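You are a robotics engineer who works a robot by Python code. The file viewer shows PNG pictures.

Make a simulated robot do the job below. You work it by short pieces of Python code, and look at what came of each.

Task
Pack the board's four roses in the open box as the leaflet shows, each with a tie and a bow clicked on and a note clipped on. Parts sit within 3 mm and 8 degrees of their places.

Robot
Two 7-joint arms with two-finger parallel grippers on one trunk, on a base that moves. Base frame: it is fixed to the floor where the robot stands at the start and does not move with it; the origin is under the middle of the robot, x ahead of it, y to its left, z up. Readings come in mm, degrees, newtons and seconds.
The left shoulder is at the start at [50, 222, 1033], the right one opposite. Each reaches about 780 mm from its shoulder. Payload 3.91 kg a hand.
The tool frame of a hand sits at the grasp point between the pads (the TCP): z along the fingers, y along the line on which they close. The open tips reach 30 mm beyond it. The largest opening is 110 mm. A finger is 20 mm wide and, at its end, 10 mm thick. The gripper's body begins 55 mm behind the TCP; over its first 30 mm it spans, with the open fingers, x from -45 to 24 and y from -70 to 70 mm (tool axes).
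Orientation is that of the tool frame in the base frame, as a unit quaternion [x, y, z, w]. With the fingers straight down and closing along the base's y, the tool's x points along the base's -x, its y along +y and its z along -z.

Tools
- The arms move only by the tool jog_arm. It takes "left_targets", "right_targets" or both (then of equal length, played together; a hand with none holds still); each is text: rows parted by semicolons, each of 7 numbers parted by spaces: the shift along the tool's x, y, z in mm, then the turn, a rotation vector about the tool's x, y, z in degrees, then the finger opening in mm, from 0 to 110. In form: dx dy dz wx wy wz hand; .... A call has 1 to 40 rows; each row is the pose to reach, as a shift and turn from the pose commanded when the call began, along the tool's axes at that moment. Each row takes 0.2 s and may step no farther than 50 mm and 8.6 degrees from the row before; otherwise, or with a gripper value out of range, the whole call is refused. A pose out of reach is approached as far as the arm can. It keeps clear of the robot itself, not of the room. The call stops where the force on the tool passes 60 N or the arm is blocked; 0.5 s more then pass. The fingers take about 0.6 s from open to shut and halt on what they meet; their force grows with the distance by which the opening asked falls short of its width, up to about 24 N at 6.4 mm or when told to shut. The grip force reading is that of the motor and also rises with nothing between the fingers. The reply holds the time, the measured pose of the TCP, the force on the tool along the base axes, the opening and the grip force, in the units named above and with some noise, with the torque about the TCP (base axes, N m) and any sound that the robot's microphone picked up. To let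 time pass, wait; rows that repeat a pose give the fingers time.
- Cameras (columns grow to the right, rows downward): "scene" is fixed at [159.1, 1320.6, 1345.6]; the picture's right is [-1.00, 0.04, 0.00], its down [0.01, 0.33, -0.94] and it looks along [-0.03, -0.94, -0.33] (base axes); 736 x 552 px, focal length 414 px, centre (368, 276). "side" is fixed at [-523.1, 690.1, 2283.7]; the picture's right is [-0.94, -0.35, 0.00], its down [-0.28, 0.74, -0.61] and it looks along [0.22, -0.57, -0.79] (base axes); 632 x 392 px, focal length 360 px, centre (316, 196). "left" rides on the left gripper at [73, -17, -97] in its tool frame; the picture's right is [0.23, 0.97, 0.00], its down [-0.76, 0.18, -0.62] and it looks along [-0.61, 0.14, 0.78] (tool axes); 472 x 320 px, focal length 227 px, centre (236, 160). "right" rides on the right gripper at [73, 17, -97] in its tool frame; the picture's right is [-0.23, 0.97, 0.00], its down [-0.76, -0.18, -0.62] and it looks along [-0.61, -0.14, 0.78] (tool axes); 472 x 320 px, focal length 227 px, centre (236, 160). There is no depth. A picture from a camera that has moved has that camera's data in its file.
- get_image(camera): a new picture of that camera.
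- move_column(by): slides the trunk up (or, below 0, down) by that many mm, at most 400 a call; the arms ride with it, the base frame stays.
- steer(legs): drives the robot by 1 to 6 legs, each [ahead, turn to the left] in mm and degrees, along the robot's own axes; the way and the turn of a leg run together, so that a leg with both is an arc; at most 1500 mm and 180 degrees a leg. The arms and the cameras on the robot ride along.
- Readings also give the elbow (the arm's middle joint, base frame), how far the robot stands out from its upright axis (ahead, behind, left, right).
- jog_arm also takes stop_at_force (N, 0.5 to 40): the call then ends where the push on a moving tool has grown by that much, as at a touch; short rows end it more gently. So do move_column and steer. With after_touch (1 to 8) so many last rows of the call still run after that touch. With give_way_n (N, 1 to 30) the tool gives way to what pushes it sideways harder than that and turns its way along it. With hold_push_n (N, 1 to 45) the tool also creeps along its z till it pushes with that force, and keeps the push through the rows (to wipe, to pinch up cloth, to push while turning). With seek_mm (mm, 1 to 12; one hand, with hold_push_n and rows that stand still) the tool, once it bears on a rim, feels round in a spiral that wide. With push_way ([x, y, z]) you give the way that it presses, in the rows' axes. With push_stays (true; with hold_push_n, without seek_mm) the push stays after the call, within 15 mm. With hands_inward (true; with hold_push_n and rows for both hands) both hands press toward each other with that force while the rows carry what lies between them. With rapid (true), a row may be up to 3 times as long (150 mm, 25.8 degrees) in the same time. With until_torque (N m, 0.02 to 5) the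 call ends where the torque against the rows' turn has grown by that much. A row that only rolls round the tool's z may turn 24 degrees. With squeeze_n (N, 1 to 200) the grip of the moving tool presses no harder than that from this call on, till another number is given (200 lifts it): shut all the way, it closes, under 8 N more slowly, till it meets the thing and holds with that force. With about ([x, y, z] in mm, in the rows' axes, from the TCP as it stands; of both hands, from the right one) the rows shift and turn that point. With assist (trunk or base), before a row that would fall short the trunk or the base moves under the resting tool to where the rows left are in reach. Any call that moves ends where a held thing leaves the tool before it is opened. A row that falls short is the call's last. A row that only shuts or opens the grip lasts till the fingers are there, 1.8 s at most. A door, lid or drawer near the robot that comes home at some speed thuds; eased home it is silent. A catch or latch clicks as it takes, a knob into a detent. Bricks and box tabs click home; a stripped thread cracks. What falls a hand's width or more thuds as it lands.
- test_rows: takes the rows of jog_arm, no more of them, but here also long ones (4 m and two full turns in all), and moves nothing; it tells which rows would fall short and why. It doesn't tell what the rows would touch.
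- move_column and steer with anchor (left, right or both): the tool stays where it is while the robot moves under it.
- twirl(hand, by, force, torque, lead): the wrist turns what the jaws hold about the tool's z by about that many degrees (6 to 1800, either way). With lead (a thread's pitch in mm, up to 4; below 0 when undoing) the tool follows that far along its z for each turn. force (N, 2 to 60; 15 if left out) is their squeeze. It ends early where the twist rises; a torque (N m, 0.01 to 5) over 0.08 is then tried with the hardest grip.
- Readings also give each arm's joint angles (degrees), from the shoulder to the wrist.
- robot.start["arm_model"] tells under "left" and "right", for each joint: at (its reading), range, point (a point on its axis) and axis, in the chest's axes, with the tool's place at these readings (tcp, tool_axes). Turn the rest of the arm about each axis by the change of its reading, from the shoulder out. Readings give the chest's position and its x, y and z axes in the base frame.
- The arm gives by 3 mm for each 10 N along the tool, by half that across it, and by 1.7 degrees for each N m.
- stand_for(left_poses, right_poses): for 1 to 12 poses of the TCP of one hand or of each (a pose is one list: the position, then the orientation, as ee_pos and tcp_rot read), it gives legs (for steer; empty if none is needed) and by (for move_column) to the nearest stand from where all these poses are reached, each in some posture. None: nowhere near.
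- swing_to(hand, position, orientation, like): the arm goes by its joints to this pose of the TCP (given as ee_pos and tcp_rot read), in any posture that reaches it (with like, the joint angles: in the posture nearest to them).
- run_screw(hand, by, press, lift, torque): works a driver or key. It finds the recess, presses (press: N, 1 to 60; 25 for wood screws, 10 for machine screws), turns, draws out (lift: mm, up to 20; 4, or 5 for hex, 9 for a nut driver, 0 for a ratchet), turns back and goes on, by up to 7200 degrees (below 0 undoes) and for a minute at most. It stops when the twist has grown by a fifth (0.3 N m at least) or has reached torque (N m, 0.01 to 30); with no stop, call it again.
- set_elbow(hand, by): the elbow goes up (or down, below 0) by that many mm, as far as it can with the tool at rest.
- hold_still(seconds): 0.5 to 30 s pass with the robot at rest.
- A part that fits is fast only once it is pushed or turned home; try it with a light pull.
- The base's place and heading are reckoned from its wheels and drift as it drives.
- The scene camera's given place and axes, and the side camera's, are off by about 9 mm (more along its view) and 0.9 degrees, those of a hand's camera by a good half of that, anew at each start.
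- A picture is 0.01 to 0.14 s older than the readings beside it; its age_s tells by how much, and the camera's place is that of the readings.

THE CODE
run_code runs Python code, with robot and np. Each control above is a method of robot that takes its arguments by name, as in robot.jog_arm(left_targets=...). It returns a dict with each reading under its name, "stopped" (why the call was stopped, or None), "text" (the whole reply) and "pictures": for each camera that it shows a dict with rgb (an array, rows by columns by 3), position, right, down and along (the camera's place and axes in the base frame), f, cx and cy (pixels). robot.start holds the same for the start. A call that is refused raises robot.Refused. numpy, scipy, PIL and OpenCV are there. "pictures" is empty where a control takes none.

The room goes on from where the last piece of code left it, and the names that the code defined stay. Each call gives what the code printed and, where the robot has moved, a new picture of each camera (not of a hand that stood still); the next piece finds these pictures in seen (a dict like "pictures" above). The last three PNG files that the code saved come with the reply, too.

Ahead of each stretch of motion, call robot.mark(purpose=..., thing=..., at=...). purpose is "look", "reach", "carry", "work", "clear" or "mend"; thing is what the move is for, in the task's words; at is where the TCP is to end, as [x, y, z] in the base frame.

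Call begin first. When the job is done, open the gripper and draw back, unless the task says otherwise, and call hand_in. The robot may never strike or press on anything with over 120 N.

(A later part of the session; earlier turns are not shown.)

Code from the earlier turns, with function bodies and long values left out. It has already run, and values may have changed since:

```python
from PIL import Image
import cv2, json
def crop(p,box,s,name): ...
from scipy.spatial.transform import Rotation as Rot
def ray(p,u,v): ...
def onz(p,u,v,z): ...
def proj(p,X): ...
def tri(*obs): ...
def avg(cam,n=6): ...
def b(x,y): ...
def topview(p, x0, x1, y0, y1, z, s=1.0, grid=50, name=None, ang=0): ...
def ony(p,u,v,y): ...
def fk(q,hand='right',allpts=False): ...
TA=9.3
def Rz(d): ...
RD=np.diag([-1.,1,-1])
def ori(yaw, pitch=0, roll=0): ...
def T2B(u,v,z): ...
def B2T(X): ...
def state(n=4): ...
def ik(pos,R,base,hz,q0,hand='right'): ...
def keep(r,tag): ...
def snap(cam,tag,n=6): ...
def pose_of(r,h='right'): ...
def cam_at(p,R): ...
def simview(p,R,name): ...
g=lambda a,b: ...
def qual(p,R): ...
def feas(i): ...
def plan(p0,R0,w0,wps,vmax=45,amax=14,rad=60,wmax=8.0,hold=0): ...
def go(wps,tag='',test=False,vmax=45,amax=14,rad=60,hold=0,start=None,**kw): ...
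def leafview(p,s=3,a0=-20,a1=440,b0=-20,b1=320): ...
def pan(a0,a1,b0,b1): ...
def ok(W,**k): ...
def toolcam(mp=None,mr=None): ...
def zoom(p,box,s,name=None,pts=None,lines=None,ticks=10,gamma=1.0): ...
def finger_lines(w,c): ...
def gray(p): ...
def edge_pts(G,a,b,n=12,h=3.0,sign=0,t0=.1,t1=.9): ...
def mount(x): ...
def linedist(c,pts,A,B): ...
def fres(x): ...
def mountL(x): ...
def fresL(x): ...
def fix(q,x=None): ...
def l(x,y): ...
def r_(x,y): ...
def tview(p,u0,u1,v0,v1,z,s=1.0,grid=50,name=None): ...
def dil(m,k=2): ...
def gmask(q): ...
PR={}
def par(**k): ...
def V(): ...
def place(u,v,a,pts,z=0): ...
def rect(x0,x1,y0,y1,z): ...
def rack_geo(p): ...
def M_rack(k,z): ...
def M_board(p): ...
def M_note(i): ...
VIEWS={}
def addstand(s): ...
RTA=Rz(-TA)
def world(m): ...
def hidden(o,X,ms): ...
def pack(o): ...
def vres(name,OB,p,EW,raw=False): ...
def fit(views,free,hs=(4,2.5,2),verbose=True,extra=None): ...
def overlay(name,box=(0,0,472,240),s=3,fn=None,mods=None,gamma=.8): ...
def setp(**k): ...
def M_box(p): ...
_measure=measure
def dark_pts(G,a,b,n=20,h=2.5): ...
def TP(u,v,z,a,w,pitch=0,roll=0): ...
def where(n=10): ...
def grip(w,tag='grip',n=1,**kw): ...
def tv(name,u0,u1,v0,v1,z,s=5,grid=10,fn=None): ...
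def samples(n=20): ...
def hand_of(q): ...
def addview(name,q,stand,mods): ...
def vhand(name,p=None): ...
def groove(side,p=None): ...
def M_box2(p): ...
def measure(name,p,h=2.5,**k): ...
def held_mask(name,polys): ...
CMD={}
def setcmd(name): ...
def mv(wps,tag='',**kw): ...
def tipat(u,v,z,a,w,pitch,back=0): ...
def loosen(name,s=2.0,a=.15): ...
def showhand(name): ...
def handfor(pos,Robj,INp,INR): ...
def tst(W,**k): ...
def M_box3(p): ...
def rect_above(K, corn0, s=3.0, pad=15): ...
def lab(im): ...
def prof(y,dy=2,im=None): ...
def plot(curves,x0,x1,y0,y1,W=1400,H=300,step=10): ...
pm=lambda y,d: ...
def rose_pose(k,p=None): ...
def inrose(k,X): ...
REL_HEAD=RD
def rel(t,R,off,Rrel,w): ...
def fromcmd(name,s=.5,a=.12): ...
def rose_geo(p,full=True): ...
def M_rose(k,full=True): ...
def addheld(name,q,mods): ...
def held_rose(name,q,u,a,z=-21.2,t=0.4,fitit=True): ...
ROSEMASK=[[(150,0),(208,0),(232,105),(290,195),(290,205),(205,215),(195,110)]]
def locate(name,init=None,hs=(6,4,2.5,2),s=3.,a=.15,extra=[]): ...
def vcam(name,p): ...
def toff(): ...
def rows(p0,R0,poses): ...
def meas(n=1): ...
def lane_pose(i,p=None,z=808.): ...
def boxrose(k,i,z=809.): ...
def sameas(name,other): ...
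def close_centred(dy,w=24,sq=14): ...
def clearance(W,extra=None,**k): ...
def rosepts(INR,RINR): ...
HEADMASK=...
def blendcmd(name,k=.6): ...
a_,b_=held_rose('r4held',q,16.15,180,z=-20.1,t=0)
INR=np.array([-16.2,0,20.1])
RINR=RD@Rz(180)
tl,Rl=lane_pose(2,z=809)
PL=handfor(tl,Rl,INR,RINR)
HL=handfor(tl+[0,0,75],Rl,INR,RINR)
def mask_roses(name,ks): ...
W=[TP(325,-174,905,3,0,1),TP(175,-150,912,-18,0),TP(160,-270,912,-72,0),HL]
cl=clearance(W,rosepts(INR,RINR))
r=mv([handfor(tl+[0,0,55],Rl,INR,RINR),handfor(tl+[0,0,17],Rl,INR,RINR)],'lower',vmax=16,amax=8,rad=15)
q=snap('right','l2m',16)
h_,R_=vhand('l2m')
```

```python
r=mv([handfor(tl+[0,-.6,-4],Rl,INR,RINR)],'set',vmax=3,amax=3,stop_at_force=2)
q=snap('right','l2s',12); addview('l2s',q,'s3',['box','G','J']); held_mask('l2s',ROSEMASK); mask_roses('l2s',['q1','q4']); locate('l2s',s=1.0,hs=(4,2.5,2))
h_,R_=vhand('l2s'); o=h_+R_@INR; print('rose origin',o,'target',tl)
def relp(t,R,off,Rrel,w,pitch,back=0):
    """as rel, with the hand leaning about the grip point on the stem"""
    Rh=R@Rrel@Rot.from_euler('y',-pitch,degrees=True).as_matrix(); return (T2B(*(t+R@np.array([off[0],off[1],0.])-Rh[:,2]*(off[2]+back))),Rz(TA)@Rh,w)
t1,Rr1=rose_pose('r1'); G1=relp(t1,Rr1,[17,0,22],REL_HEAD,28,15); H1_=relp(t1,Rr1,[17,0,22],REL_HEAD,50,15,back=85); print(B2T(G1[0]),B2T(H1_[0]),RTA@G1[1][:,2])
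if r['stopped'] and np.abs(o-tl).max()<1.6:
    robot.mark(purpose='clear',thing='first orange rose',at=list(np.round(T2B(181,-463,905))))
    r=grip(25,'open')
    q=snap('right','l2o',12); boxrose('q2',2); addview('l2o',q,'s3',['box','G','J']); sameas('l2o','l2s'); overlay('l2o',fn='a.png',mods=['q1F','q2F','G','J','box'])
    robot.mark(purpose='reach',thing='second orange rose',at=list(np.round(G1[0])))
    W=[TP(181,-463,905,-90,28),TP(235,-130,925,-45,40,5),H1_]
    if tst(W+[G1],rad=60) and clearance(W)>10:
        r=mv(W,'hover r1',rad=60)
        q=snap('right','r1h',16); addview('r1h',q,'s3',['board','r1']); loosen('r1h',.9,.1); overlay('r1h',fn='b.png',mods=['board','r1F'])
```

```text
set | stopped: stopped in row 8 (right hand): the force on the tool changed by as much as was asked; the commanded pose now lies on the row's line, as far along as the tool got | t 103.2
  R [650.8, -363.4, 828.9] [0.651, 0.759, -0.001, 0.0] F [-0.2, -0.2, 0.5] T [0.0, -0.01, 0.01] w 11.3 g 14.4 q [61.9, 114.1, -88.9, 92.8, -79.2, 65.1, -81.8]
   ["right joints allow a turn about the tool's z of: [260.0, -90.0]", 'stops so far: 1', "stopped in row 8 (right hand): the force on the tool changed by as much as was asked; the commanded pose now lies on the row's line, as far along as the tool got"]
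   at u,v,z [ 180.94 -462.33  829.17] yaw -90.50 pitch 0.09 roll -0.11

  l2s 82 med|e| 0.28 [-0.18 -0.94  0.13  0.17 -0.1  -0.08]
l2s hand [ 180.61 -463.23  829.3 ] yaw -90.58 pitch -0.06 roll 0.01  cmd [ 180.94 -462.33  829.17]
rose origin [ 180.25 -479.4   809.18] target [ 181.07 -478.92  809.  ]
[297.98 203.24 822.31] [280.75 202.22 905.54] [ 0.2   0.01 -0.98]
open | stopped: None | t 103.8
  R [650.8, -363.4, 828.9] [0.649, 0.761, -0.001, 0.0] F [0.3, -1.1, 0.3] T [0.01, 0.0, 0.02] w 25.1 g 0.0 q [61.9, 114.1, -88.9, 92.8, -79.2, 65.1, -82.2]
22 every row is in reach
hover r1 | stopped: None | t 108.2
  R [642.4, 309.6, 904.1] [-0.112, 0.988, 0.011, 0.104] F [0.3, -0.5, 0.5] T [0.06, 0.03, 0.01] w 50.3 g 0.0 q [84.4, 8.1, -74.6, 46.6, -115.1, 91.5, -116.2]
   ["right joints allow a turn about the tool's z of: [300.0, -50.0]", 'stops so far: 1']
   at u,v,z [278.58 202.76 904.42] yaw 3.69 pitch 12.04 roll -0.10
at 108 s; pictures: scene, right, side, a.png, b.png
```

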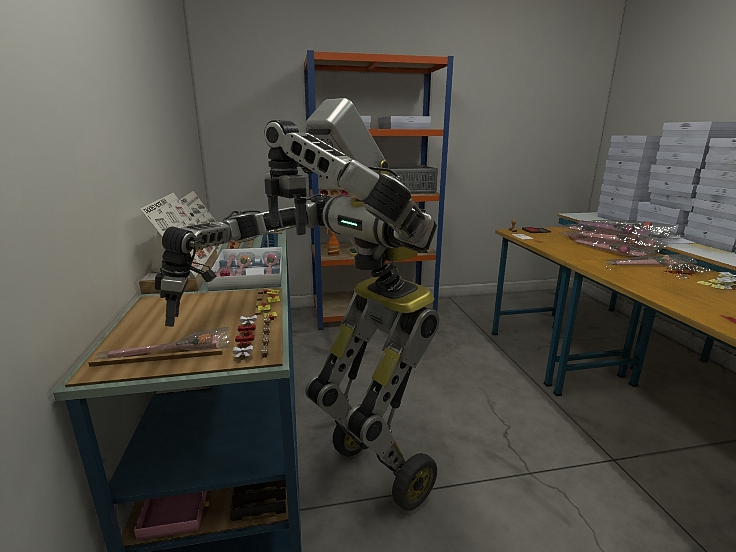

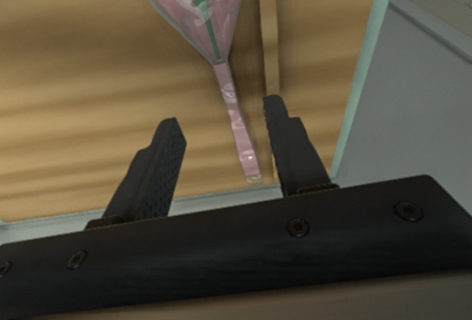

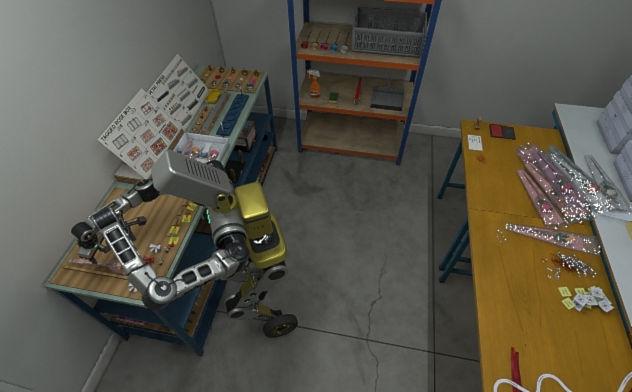

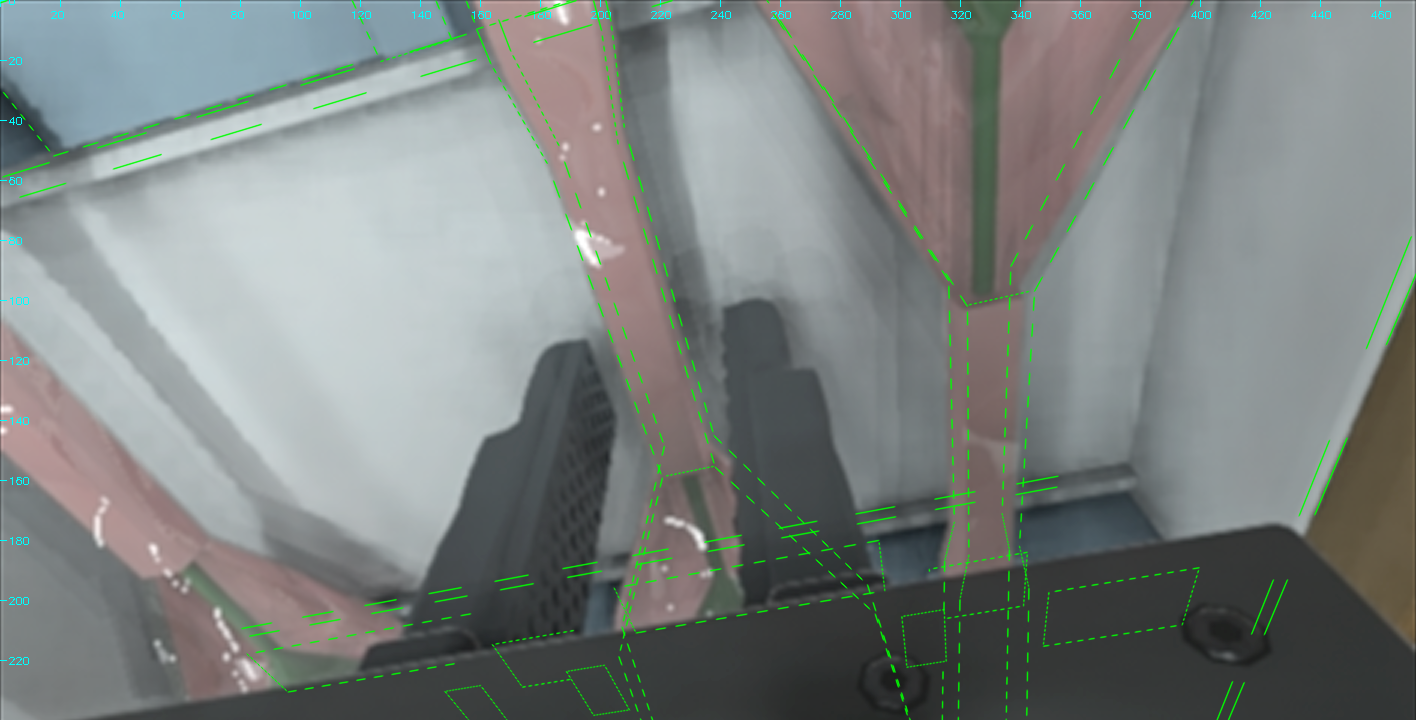

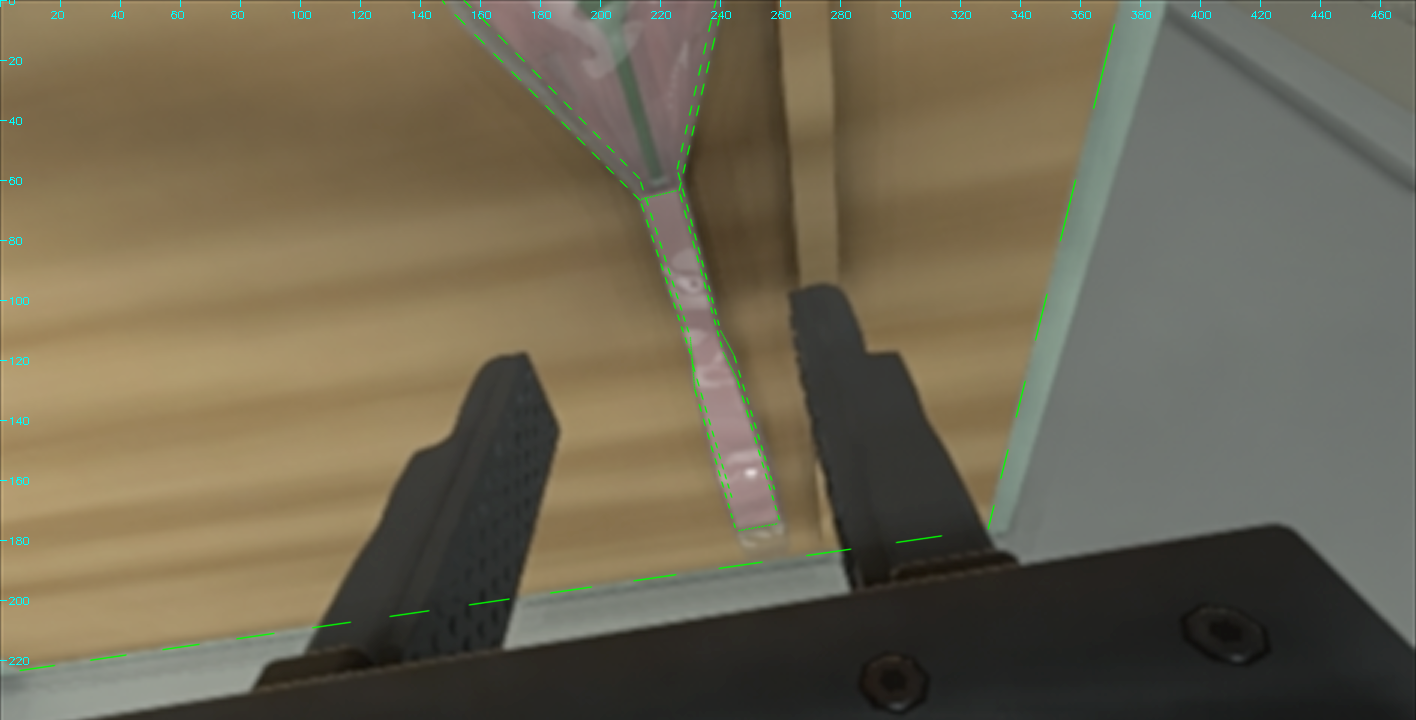

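```python
import inspect
print(CMD)
print(meas())
print(sorted(VIEWS.keys()))
print({k:np.round(v,2) for k,v in V().items() if k.startswith('r1') or k.startswith('q')})
```

```text
{'p': array([642.08, 310.06, 905.54]), 'R': array([[-0.96, -0.22,  0.2 ],
       [-0.22,  0.98,  0.04],
       [-0.2 ,  0.  , -0.98]])}
(array([639.85, 310.24, 904.42]), array([[-0.95, -0.22,  0.2 ],
       [-0.22,  0.97,  0.05],
       [-0.21, -0.  , -0.98]]))
['A1', 'A2', 'A3', 'A4', 'B1', 'B2', 'B3', 'B4', 'H1', 'H2', 'H3', 'K2', 'L0', 'L1', 'L2', 'R0', 'R1', 'R2', 'l1h', 'l1m', 'l1o', 'l1s', 'l2h', 'l2m', 'l2o', 'l2s', 'l4h', 'l4m', 'l4o', 'l4s', 'r1h', 'r2g', 'r2h', 'r2held', 'r3g', 'r3h', 'r3held', 'r4g', 'r4h', 'r4held', 's3a']
{'r1u': np.float64(285.49), 'r1v': np.float64(202.5), 'r1a': np.float64(3.41), 'q4u': np.float64(64.01), 'q4v': np.float64(-479.6), 'q4a': np.float64(89.85), 'q4z': np.float64(809.34), 'q4t': np.float64(2.59), 'q1u': np.float64(239.17), 'q1v': np.float64(-457.06), 'q1a': np.float64(-90.13), 'q1z': np.float64(809.0), 'q1t': np.float64(0.0), 'q2u': np.float64(181.07), 'q2v': np.float64(-478.92), 'q2a': np.float64(89.87), 'q2z': np.float64(809.0), 'q2t': np.float64(0.0), 'r1h_0': np.float64(0.0), 'r1h_1': np.float64(0.0), 'r1h_2': np.float64(0.0), 'r1h_3': np.float64(0.0), 'r1h_4': np.float64(0.0), 'r1h_5': np.float64(0.0)}
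at 108 s; pictures: none, as the robot has not moved
```

```python
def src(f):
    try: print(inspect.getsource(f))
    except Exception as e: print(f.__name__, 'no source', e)
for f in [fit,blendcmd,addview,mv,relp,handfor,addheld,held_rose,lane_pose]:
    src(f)
```

```text
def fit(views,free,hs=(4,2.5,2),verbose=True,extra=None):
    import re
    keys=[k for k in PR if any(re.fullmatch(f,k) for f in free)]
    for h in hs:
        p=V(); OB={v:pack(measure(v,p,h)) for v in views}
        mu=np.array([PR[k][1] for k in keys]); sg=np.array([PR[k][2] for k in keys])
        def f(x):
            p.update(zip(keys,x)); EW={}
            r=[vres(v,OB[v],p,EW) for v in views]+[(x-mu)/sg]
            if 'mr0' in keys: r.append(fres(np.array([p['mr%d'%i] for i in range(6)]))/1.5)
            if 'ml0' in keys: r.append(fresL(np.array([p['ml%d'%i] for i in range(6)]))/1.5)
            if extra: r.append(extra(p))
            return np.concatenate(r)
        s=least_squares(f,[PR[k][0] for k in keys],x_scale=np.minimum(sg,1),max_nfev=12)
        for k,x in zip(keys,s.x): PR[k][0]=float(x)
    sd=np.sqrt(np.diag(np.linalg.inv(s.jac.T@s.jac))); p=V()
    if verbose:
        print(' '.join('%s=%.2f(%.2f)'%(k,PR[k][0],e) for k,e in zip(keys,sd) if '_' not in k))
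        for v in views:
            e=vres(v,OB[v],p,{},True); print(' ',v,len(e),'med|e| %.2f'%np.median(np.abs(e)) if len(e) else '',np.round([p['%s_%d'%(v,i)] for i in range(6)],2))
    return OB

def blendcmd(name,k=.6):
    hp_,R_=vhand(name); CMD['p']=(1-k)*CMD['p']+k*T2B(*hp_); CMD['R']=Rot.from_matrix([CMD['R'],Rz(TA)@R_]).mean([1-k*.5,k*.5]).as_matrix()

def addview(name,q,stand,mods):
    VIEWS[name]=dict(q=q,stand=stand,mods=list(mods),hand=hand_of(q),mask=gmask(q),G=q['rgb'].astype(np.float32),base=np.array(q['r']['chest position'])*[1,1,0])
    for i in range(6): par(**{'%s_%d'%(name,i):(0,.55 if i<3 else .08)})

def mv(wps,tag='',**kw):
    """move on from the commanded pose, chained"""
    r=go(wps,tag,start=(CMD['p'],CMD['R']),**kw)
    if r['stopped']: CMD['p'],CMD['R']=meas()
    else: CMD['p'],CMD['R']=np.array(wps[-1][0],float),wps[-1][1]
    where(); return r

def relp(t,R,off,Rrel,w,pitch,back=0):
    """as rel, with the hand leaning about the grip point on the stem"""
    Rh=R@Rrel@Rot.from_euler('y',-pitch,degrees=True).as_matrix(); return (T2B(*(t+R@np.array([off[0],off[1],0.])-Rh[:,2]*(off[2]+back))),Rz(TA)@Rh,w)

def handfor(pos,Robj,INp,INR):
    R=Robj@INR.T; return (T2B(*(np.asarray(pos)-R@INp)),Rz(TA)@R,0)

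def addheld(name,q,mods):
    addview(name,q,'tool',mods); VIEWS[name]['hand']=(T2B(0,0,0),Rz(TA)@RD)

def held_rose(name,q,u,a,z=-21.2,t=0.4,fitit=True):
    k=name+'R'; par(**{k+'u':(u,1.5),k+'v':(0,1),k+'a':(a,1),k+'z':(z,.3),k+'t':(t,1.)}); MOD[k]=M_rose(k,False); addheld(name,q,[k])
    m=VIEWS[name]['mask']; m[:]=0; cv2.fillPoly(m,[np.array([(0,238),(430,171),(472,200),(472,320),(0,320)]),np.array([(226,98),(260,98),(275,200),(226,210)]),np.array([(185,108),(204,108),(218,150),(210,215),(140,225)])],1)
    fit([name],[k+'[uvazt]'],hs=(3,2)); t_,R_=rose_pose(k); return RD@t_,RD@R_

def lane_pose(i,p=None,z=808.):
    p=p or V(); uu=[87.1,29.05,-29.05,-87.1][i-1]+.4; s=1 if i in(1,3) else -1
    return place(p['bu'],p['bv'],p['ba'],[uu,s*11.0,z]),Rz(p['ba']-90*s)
at 108 s; pictures: none, as the robot has not moved
```

```python
fit(['r1h'],['r1[uva]','r1h_.']); overlay('r1h',(0,0,472,320),2,fn='o1.png'); showhand('r1h')
```

```text
r1u=285.33(0.68) r1v=202.48(0.45) r1a=3.10(0.20)
  r1h 132 med|e| 0.13 [-0.1  -0.23  0.91  0.01 -0.05  0.01]
r1h hand [278.45 202.55 905.34] yaw 3.70 pitch 12.09 roll -0.10  cmd [280.75 202.22 905.54]
at 108 s; pictures: o1.png
```

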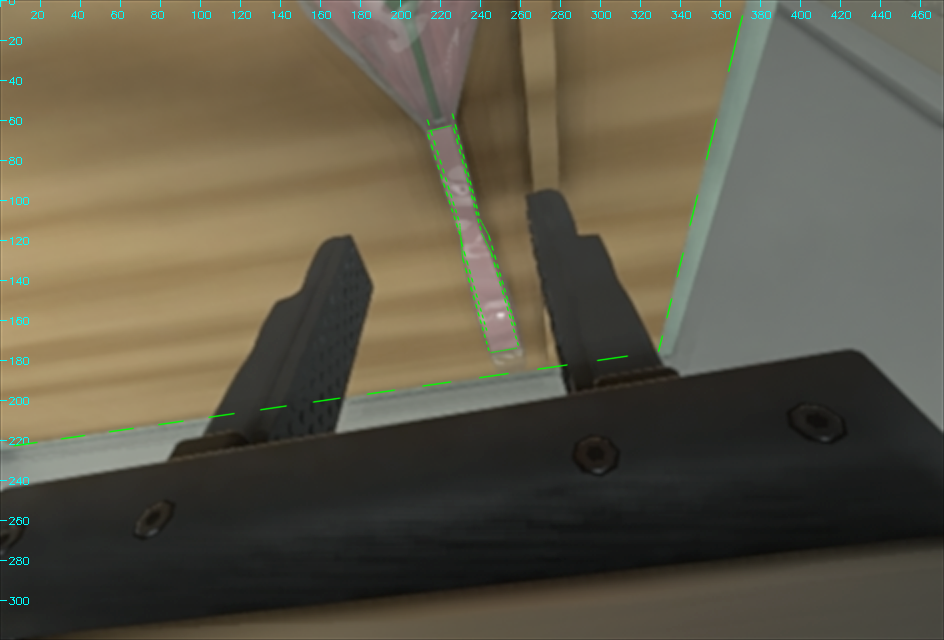

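```python
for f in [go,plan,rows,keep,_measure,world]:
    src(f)
print(ROSEMASK,HEADMASK)
for k in ['r2heldR','r3heldR','r4heldR']:
    t_,R_=rose_pose(k); print(k,RD@t_,Rot.from_matrix(RD@R_).as_euler('ZYX',degrees=True),{j:round(PR[k+j][0],2) for j in 'uvazt'})
print('rtilt',PR['rtilt'],PR['rz'])
```

```text
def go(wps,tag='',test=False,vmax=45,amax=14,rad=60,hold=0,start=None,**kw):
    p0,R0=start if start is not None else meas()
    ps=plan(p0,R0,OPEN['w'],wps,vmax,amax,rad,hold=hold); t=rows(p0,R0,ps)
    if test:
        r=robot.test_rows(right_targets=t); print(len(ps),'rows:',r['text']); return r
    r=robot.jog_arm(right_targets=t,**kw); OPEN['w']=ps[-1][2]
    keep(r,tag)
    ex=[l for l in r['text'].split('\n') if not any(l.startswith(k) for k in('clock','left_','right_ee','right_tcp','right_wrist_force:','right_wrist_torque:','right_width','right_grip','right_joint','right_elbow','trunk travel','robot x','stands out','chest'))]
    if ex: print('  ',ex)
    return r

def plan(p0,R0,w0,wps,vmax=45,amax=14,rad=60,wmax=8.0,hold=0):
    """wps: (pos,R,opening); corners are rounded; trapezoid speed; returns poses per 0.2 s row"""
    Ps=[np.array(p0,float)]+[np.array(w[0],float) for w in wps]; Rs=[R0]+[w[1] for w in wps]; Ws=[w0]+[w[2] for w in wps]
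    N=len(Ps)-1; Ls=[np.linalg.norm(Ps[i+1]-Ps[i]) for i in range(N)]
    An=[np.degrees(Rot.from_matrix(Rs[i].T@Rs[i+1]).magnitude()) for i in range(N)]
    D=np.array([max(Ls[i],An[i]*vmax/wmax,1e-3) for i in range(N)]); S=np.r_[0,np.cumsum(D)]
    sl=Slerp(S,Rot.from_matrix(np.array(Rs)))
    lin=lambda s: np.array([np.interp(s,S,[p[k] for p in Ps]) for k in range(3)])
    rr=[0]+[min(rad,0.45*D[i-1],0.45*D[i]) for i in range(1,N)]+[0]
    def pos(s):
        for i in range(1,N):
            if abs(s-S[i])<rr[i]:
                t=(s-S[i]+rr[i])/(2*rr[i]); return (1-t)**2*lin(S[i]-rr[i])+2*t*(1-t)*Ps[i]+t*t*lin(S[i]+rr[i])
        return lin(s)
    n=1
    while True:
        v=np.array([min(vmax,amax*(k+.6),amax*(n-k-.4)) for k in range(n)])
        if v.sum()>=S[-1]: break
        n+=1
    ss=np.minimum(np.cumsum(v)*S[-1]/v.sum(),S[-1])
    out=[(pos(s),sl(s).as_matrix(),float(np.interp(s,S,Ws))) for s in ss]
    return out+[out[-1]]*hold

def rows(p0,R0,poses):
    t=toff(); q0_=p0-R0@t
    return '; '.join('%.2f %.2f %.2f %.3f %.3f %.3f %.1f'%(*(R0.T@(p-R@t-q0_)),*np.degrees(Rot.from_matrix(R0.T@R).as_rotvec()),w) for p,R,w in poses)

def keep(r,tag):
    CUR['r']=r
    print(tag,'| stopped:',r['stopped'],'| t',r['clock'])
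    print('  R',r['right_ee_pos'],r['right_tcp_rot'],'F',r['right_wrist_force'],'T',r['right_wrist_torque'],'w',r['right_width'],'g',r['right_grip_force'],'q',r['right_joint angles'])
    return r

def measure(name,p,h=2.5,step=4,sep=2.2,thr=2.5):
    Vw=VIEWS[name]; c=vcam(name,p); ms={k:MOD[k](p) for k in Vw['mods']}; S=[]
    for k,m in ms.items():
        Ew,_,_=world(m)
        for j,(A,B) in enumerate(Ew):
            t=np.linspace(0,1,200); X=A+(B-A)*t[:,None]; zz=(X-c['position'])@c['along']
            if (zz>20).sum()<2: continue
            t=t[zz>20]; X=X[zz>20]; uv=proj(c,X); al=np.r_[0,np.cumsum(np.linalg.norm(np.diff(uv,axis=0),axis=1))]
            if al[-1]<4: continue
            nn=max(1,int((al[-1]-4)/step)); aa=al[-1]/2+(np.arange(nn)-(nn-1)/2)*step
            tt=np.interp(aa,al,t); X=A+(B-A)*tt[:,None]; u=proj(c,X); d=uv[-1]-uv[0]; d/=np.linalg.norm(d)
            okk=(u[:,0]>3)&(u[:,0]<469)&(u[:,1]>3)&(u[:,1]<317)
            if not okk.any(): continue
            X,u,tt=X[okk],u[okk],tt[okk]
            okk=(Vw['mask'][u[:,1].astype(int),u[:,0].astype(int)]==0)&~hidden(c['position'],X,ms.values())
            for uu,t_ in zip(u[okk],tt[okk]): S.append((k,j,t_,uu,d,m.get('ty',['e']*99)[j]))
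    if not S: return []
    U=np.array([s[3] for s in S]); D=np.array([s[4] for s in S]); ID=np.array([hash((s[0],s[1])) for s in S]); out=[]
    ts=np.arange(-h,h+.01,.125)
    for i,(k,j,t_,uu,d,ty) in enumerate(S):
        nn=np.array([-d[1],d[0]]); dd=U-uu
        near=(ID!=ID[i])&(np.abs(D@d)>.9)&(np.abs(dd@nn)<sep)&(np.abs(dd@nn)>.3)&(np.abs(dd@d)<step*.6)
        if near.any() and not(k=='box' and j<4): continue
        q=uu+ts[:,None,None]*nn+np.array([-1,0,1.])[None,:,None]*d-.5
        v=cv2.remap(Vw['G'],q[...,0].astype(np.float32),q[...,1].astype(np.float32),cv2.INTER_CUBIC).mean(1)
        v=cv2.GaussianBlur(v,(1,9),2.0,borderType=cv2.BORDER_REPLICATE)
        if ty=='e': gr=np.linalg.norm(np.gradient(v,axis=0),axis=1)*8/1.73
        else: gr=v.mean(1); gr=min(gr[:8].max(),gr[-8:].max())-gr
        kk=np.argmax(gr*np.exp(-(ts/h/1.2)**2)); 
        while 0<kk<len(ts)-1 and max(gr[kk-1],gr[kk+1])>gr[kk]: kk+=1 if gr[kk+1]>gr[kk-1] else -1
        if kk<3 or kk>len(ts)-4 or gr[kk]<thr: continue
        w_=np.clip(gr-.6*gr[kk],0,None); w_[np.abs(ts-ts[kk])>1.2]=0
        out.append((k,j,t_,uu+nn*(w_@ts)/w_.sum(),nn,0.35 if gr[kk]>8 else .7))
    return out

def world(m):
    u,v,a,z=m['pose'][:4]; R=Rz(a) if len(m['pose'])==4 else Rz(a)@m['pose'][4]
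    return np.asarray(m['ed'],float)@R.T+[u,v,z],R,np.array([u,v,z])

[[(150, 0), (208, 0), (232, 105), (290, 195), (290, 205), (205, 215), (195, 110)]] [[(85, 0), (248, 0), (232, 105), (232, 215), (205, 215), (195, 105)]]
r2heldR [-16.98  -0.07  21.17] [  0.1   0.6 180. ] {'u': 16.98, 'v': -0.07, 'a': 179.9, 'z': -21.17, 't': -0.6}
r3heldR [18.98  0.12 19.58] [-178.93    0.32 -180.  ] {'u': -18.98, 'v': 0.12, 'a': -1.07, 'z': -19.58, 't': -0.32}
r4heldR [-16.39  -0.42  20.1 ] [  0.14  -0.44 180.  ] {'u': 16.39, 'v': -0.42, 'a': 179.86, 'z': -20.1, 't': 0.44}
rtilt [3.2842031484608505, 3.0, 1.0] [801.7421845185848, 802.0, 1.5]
at 108 s; pictures: none, as the robot has not moved
```

```python
t1,Rr1=rose_pose('r1'); blendcmd('r1h')
G1=relp(t1,Rr1,[17,0,22],REL_HEAD,28,15); print(B2T(G1[0]))
robot.mark(purpose='reach',thing='second orange rose',at=[float(x) for x in G1[0]])
tst([G1],vmax=30)
r=mv([G1],'down r1',vmax=30,amax=10)
q=snap('right','r1g'); addview('r1g',q,'s3',['r1']); overlay('r1g',(120,0,360,240),4,fn='o1.png')
```

```text
[297.82 203.16 822.31]
5 every row is in reach
down r1 | stopped: None | t 110.3
  R [659.5, 314.0, 821.8] [-0.106, 0.989, 0.009, 0.103] F [0.0, 1.0, -0.6] T [0.01, 0.03, -0.03] w 28.4 g 0.1 q [78.3, 2.7, -77.3, 32.1, -116.6, 80.2, -122.1]
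   ["right joints allow a turn about the tool's z of: [300.0, -50.0]", 'stops so far: 1']
   at u,v,z [296.03 203.71 820.89] yaw 3.13 pitch 11.85 roll -0.27
at 110 s; pictures: scene, right, side, o1.png
```

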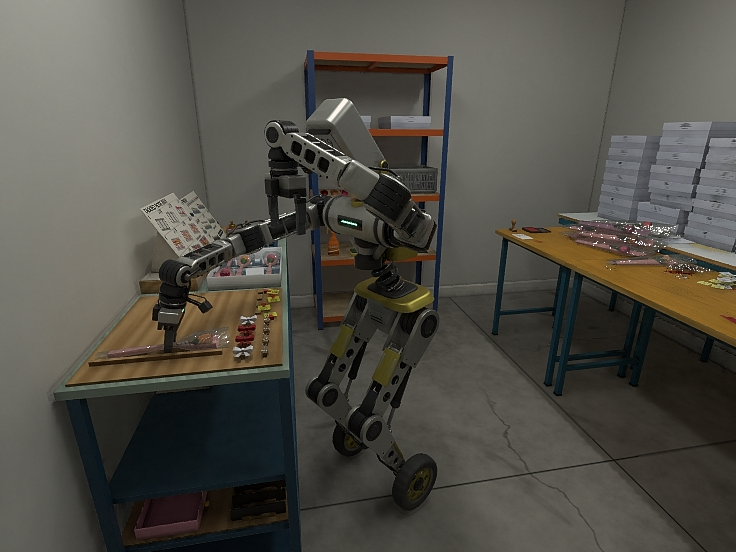

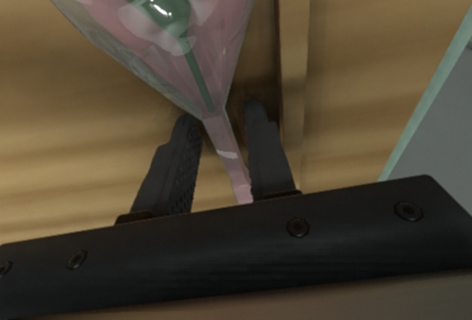

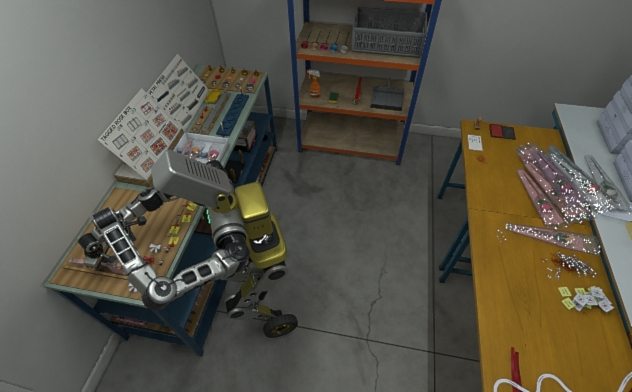

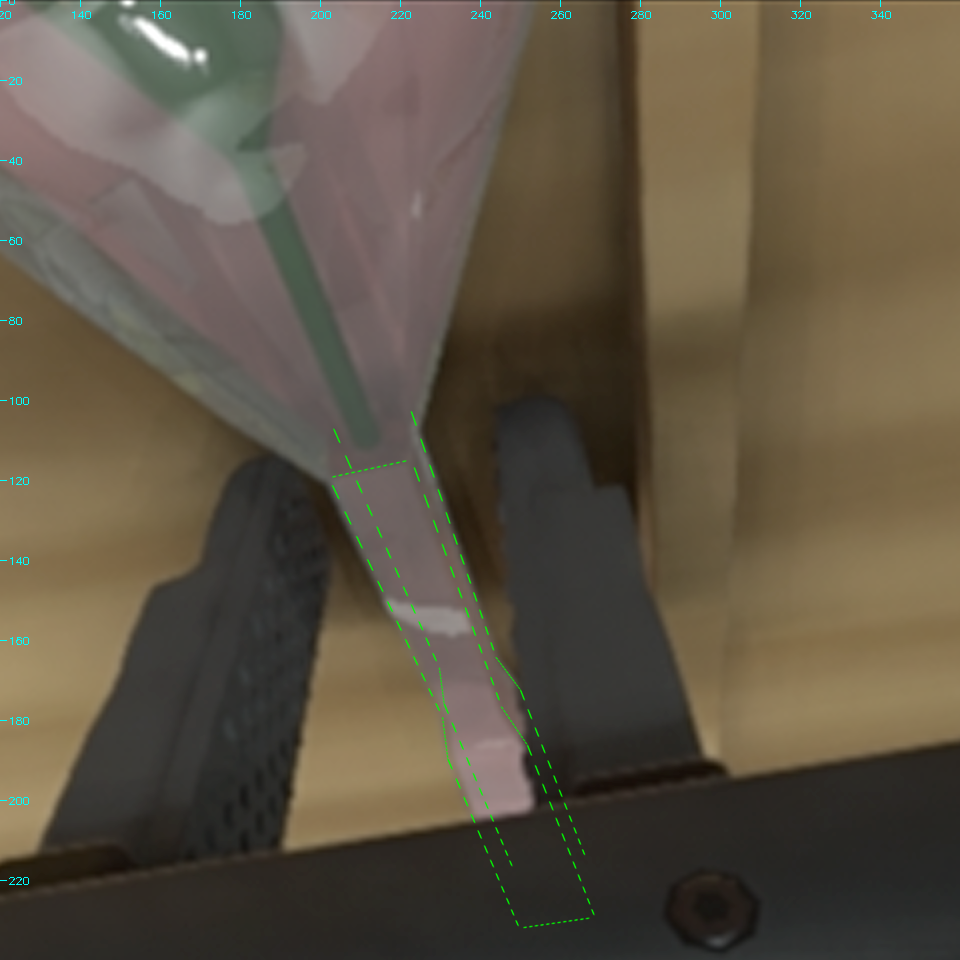

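```python
held_mask('r1g',[[(243,90),(300,90),(310,200),(250,205)],[(120,220),(170,110),(204,110),(200,215)]])
fit(['r1h','r1g'],['r1[uva]','r1[hg]_.'],hs=(2.5,2)); hp_,R_=showhand('r1g'); t1,Rr1=rose_pose('r1')
print('rose in hand',R_.T@(t1-hp_),Rot.from_matrix(R_.T@Rr1).as_euler('ZYX',degrees=True)); print('hand in rose',inrose('r1',hp_))
```

```text
r1u=285.38(0.49) r1v=202.39(0.36) r1a=3.41(0.16)
  r1h 132 med|e| 0.11 [ 0.03 -0.12  0.74  0.01 -0.04  0.05]
  r1g 36 med|e| 0.30 [-0.01 -0.2  -0.06 -0.   -0.01 -0.03]
r1g hand [295.99 203.51 820.83] yaw 3.10 pitch 11.86 roll -0.27  cmd [297.82 203.16 822.31]
rose in hand [14.35 -0.47 16.5 ] [ 179.6   -15.14 -179.65]
hand in rose [ 9.54  0.49 19.67]
at 110 s; pictures: none, as the robot has not moved
```

```python
robot.mark(purpose='reach',thing='second orange rose',at=[float(x) for x in CMD['p']])
r=close_centred(-0.45)
q=snap('right','r1held'); zoom(q,(120,0,360,240),4,'o1.png',ticks=20)
```

```text
grip | stopped: None | t 111.7
  R [660.2, 313.3, 820.9] [-0.106, 0.989, 0.009, 0.103] F [0.1, -0.8, 0.0] T [0.01, 0.01, 0.0] w 11.0 g 13.4 q [78.3, 3.1, -77.3, 32.7, -116.6, 80.3, -121.9]
at 112 s; pictures: scene, right, side, o1.png
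```

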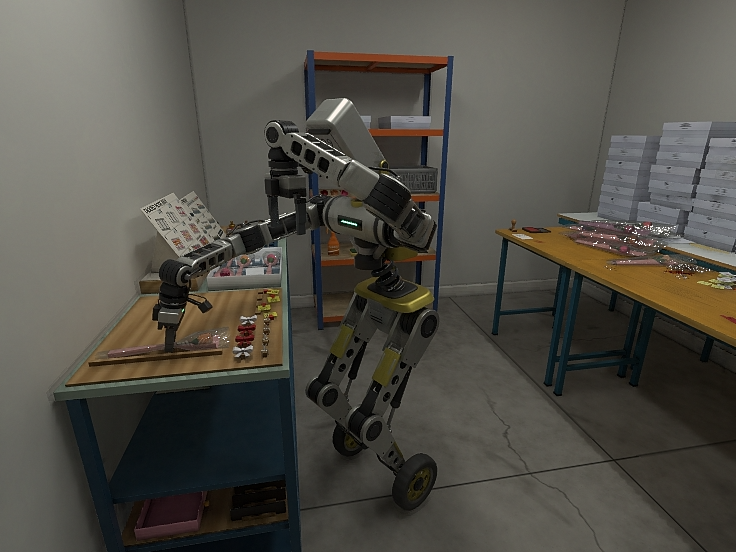

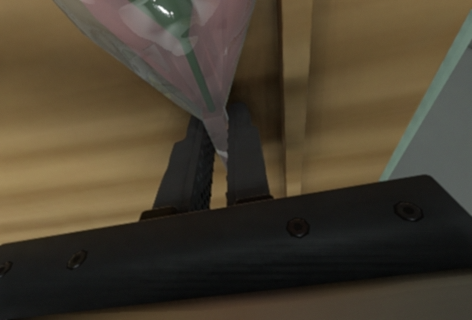

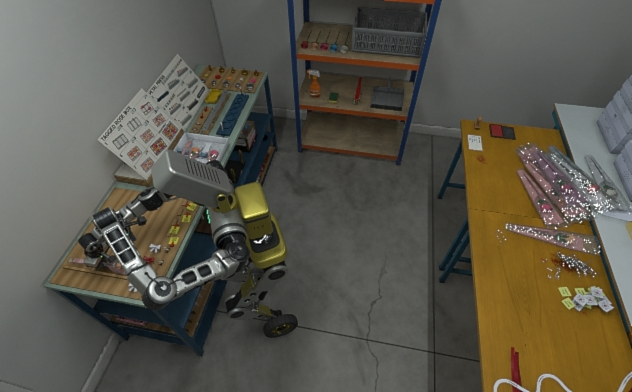

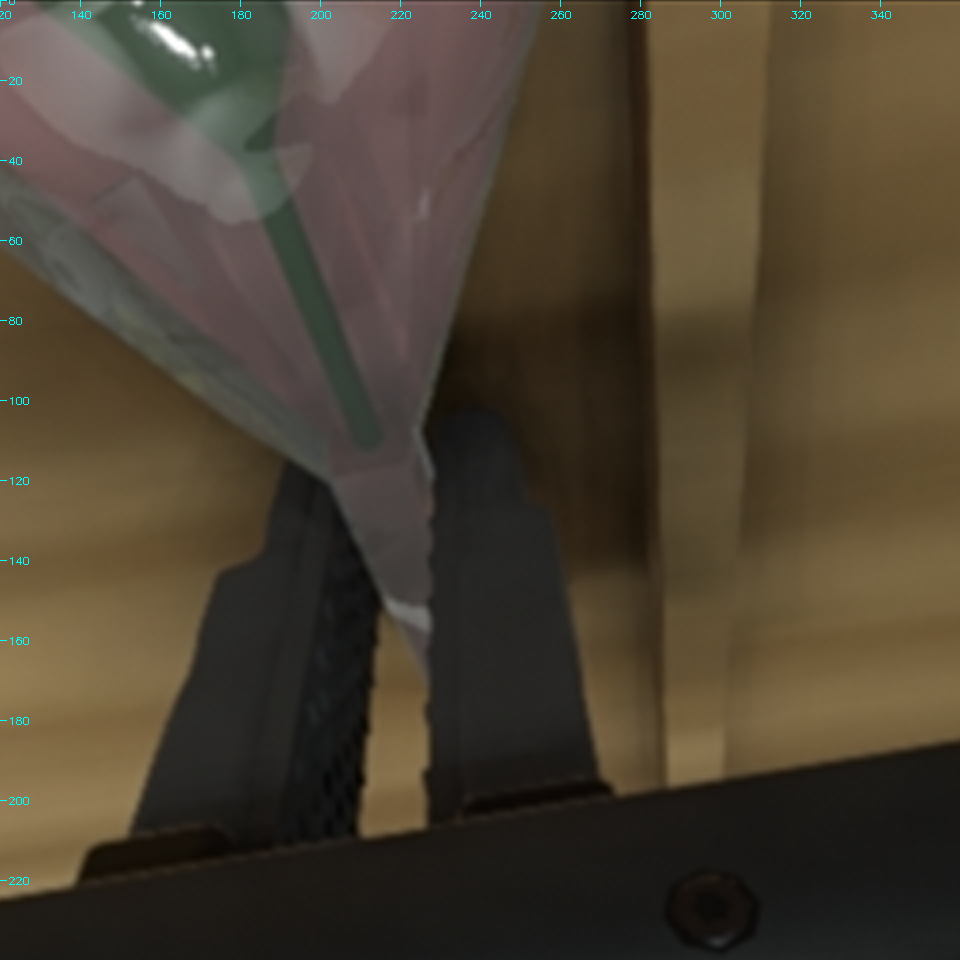

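```python
INR0=R_.T@(t1-hp_); RINR0=R_.T@Rr1
e=Rot.from_matrix(RD@RINR0).as_euler('ZYX',degrees=True); print(RD@INR0,e)
INR,RINR=held_rose('r1held',q,(RD@INR0)[0],e[0],z=(RD@INR0)[2],t=e[1],fitit=True)
print(INR,Rot.from_matrix(RINR).as_euler('ZYX',degrees=True))
overlay('r1held',(150,60,290,200),6,fn='o1.png')
```

```text
[-14.35  -0.47 -16.5 ] [ 0.4  15.14  0.35]
r1heldRu=-14.26(0.27) r1heldRv=0.16(0.21) r1heldRa=-0.43(0.44) r1heldRz=-16.54(0.30) r1heldRt=15.19(0.95)
  r1held 10 med|e| 0.21 [0. 0. 0. 0. 0. 0.]
[14.26  0.16 16.54] [-179.57  -15.19  180.  ]
at 112 s; pictures: o1.png
```

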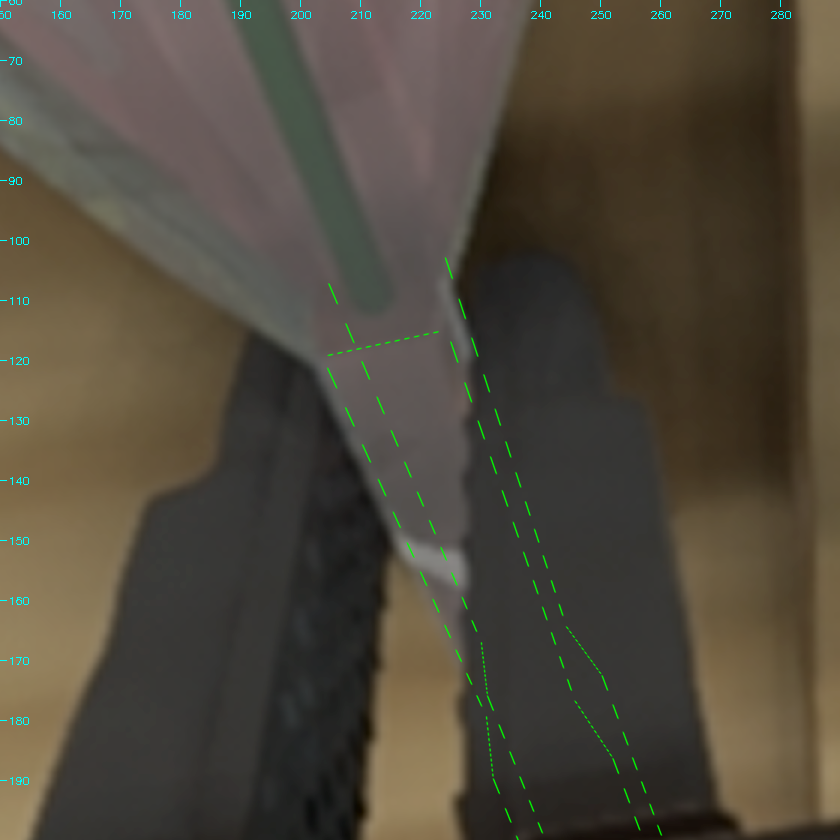

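```python
INR=np.array([14.3,-0.05,16.52]); RINR=RD@Rot.from_euler('ZYX',[0.15,15.15,0],degrees=True).as_matrix()
tl,Rl=lane_pose(3,z=809); print(tl)
HV=handfor(tl+[0,0,72],Rl,INR,RINR); print(B2T(HV[0]))
W=[TP(285,200,890,3,0,pitch=13),TP(215,30,912,-55,0,pitch=15),TP(135,-270,912,-90,0,pitch=15),HV]
print(clearance(W,rosepts(INR,RINR))); tst(W)
for p_,R2,w in plan(CMD['p'],CMD['R'],0,W)[::2]:
    X=np.array([B2T(p_+R2@x) for x in rosepts(INR,RINR)]); print(B2T(p_).round(0),X[0].round(0),X[3].round(0))
```

```text
[ 123.02 -456.79  809.  ]
[ 123.01 -466.27  900.68]
59.88054678760358
24 every row is in reach
[296. 202. 830.] [481. 201. 800.] [155. 153. 819.]
[286. 197. 880.] [471. 196. 853.] [144. 149. 866.]
[268. 158. 895.] [446. 110. 870.] [118. 146. 880.]
[249. 113. 901.] [409.  19. 878.] [102. 140. 885.]
[231.  68. 907.] [361. -65. 886.] [ 96. 133. 889.]
[211.  13. 911.] [ 304. -148.  891.] [ 98. 110. 892.]
[189. -66. 912.] [ 254. -240.  892.] [ 94.  49. 893.]
[ 167. -149.  912.] [ 201. -332.  892.] [ 92. -20. 893.]
[ 145. -232.  912.] [ 148. -418.  892.] [ 93. -92. 893.]
[ 132. -317.  909.] [ 121. -502.  889.] [  91. -173.  890.]
[ 127. -402.  904.] [ 115. -588.  885.] [  86. -259.  885.]
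[ 123. -458.  901.] [ 111. -644.  881.] [  83. -315.  881.]
at 112 s; pictures: scene, side
```

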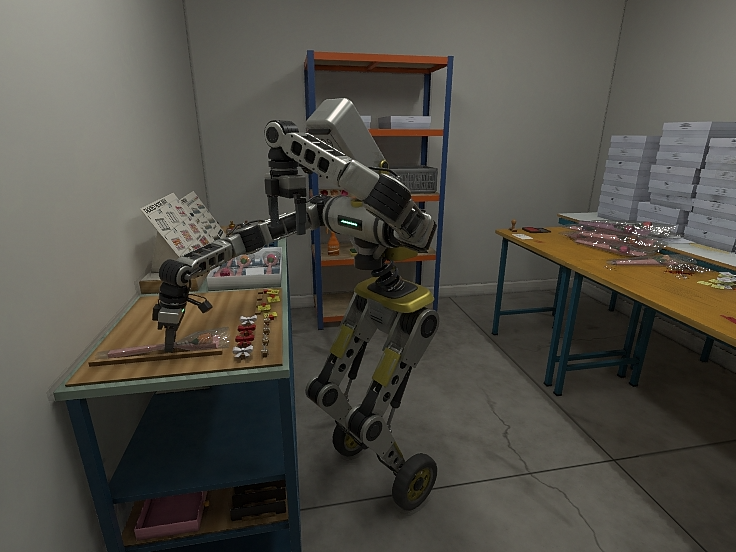

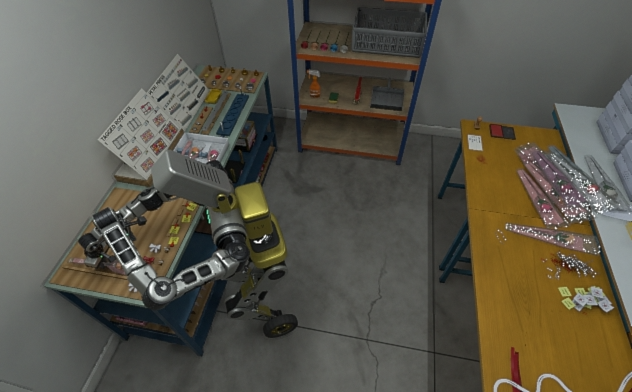

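```python
FIN=handfor(tl,Rl,INR,RINR)
robot.mark(purpose='carry',thing='second orange rose',at=[float(x) for x in FIN[0]])
W[0]=TP(292,203,888,3,0,pitch=13)
r=mv(W,'carry r1')
q=snap('right','l3h'); addview('l3h',q,'s3',['box','G','J']); held_mask('l3h',[[(45,0),(256,0),(232,105),(232,215),(205,215),(195,120)]]); mask_roses('l3h',['q1','q2','q4'])
overlay('l3h',(0,0,472,240),3,fn='o1.png',mods=['box','G','J','q1F','q2F','q4F'])
```

```text
carry r1 | stopped: None | t 117.0
  R [593.5, -376.4, 902.3] [0.643, 0.754, -0.085, 0.102] F [0.1, -0.1, -0.2] T [-0.02, -0.04, 0.02] w 11.0 g 13.5 q [84.0, 126.6, -88.1, 114.0, -102.4, 90.8, -70.8]
   ["right joints allow a turn about the tool's z of: [250.0, -100.0]", 'stops so far: 1']
   at u,v,z [ 122.1  -465.93  901.57] yaw -90.18 pitch 15.23 roll 0.13
at 117 s; pictures: scene, right, side, o1.png
```

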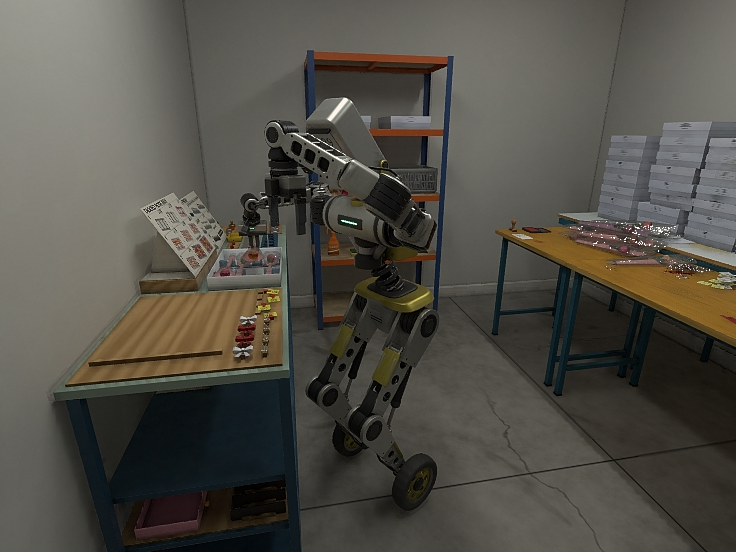

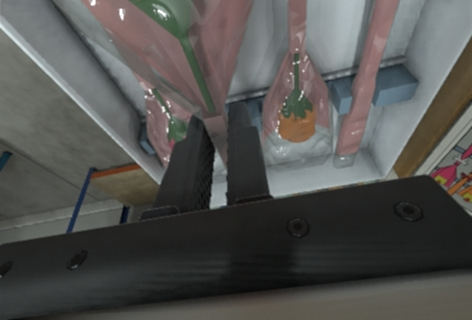

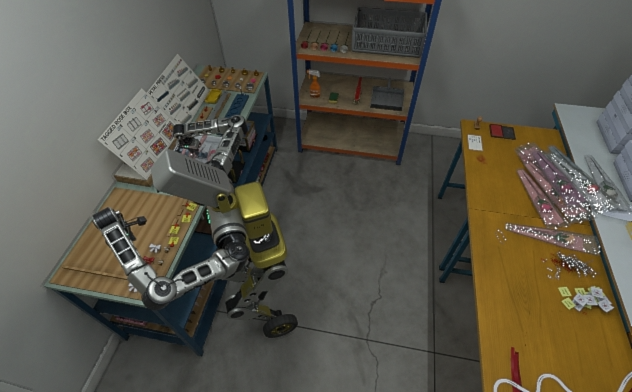

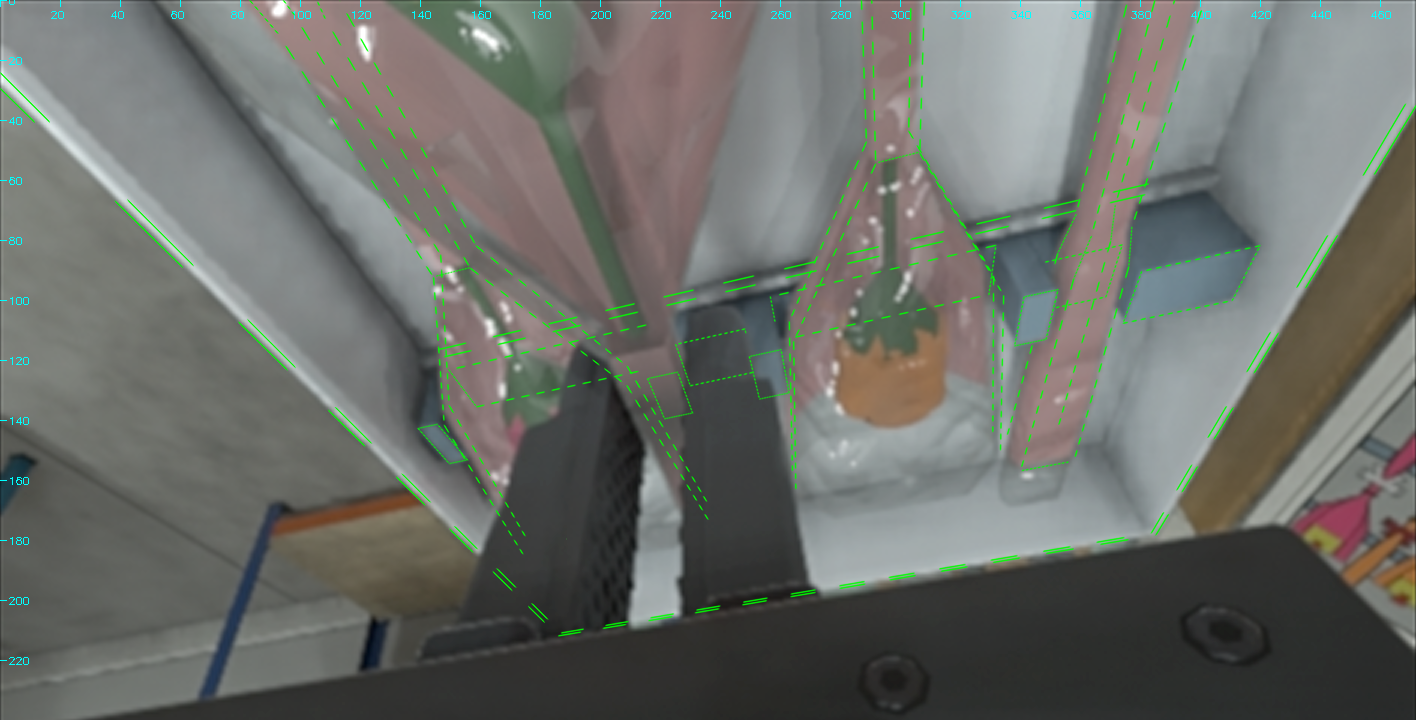

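```python
qa=VIEWS['r1held']['q']; qb=VIEWS['l3h']['q']
a=np.array(Image.fromarray(qa['rgb'].astype(np.uint8)).crop((110,0,260,180)).resize((600,720),Image.BICUBIC)); b=np.array(Image.fromarray(qb['rgb'].astype(np.uint8)).crop((110,0,260,180)).resize((600,720),Image.BICUBIC))
a=(255*(a/255.)**.7).astype(np.uint8)
im=np.hstack([a,b]).copy()
for y in range(0,720,40): cv2.line(im,(0,y),(1200,y),(0,255,255),1) if y%80==0 else None
Image.fromarray(im).save('o2.png')
locate('l3h'); 
```

```text
l3h 136 med|e| 0.12 [-0.15 -0.36  0.37  0.07  0.08  0.05]
l3h hand [ 121.89 -466.25  901.94] yaw -90.11 pitch 15.14 roll 0.07  cmd [ 123.01 -466.27  900.68]
at 117 s; pictures: o2.png
```

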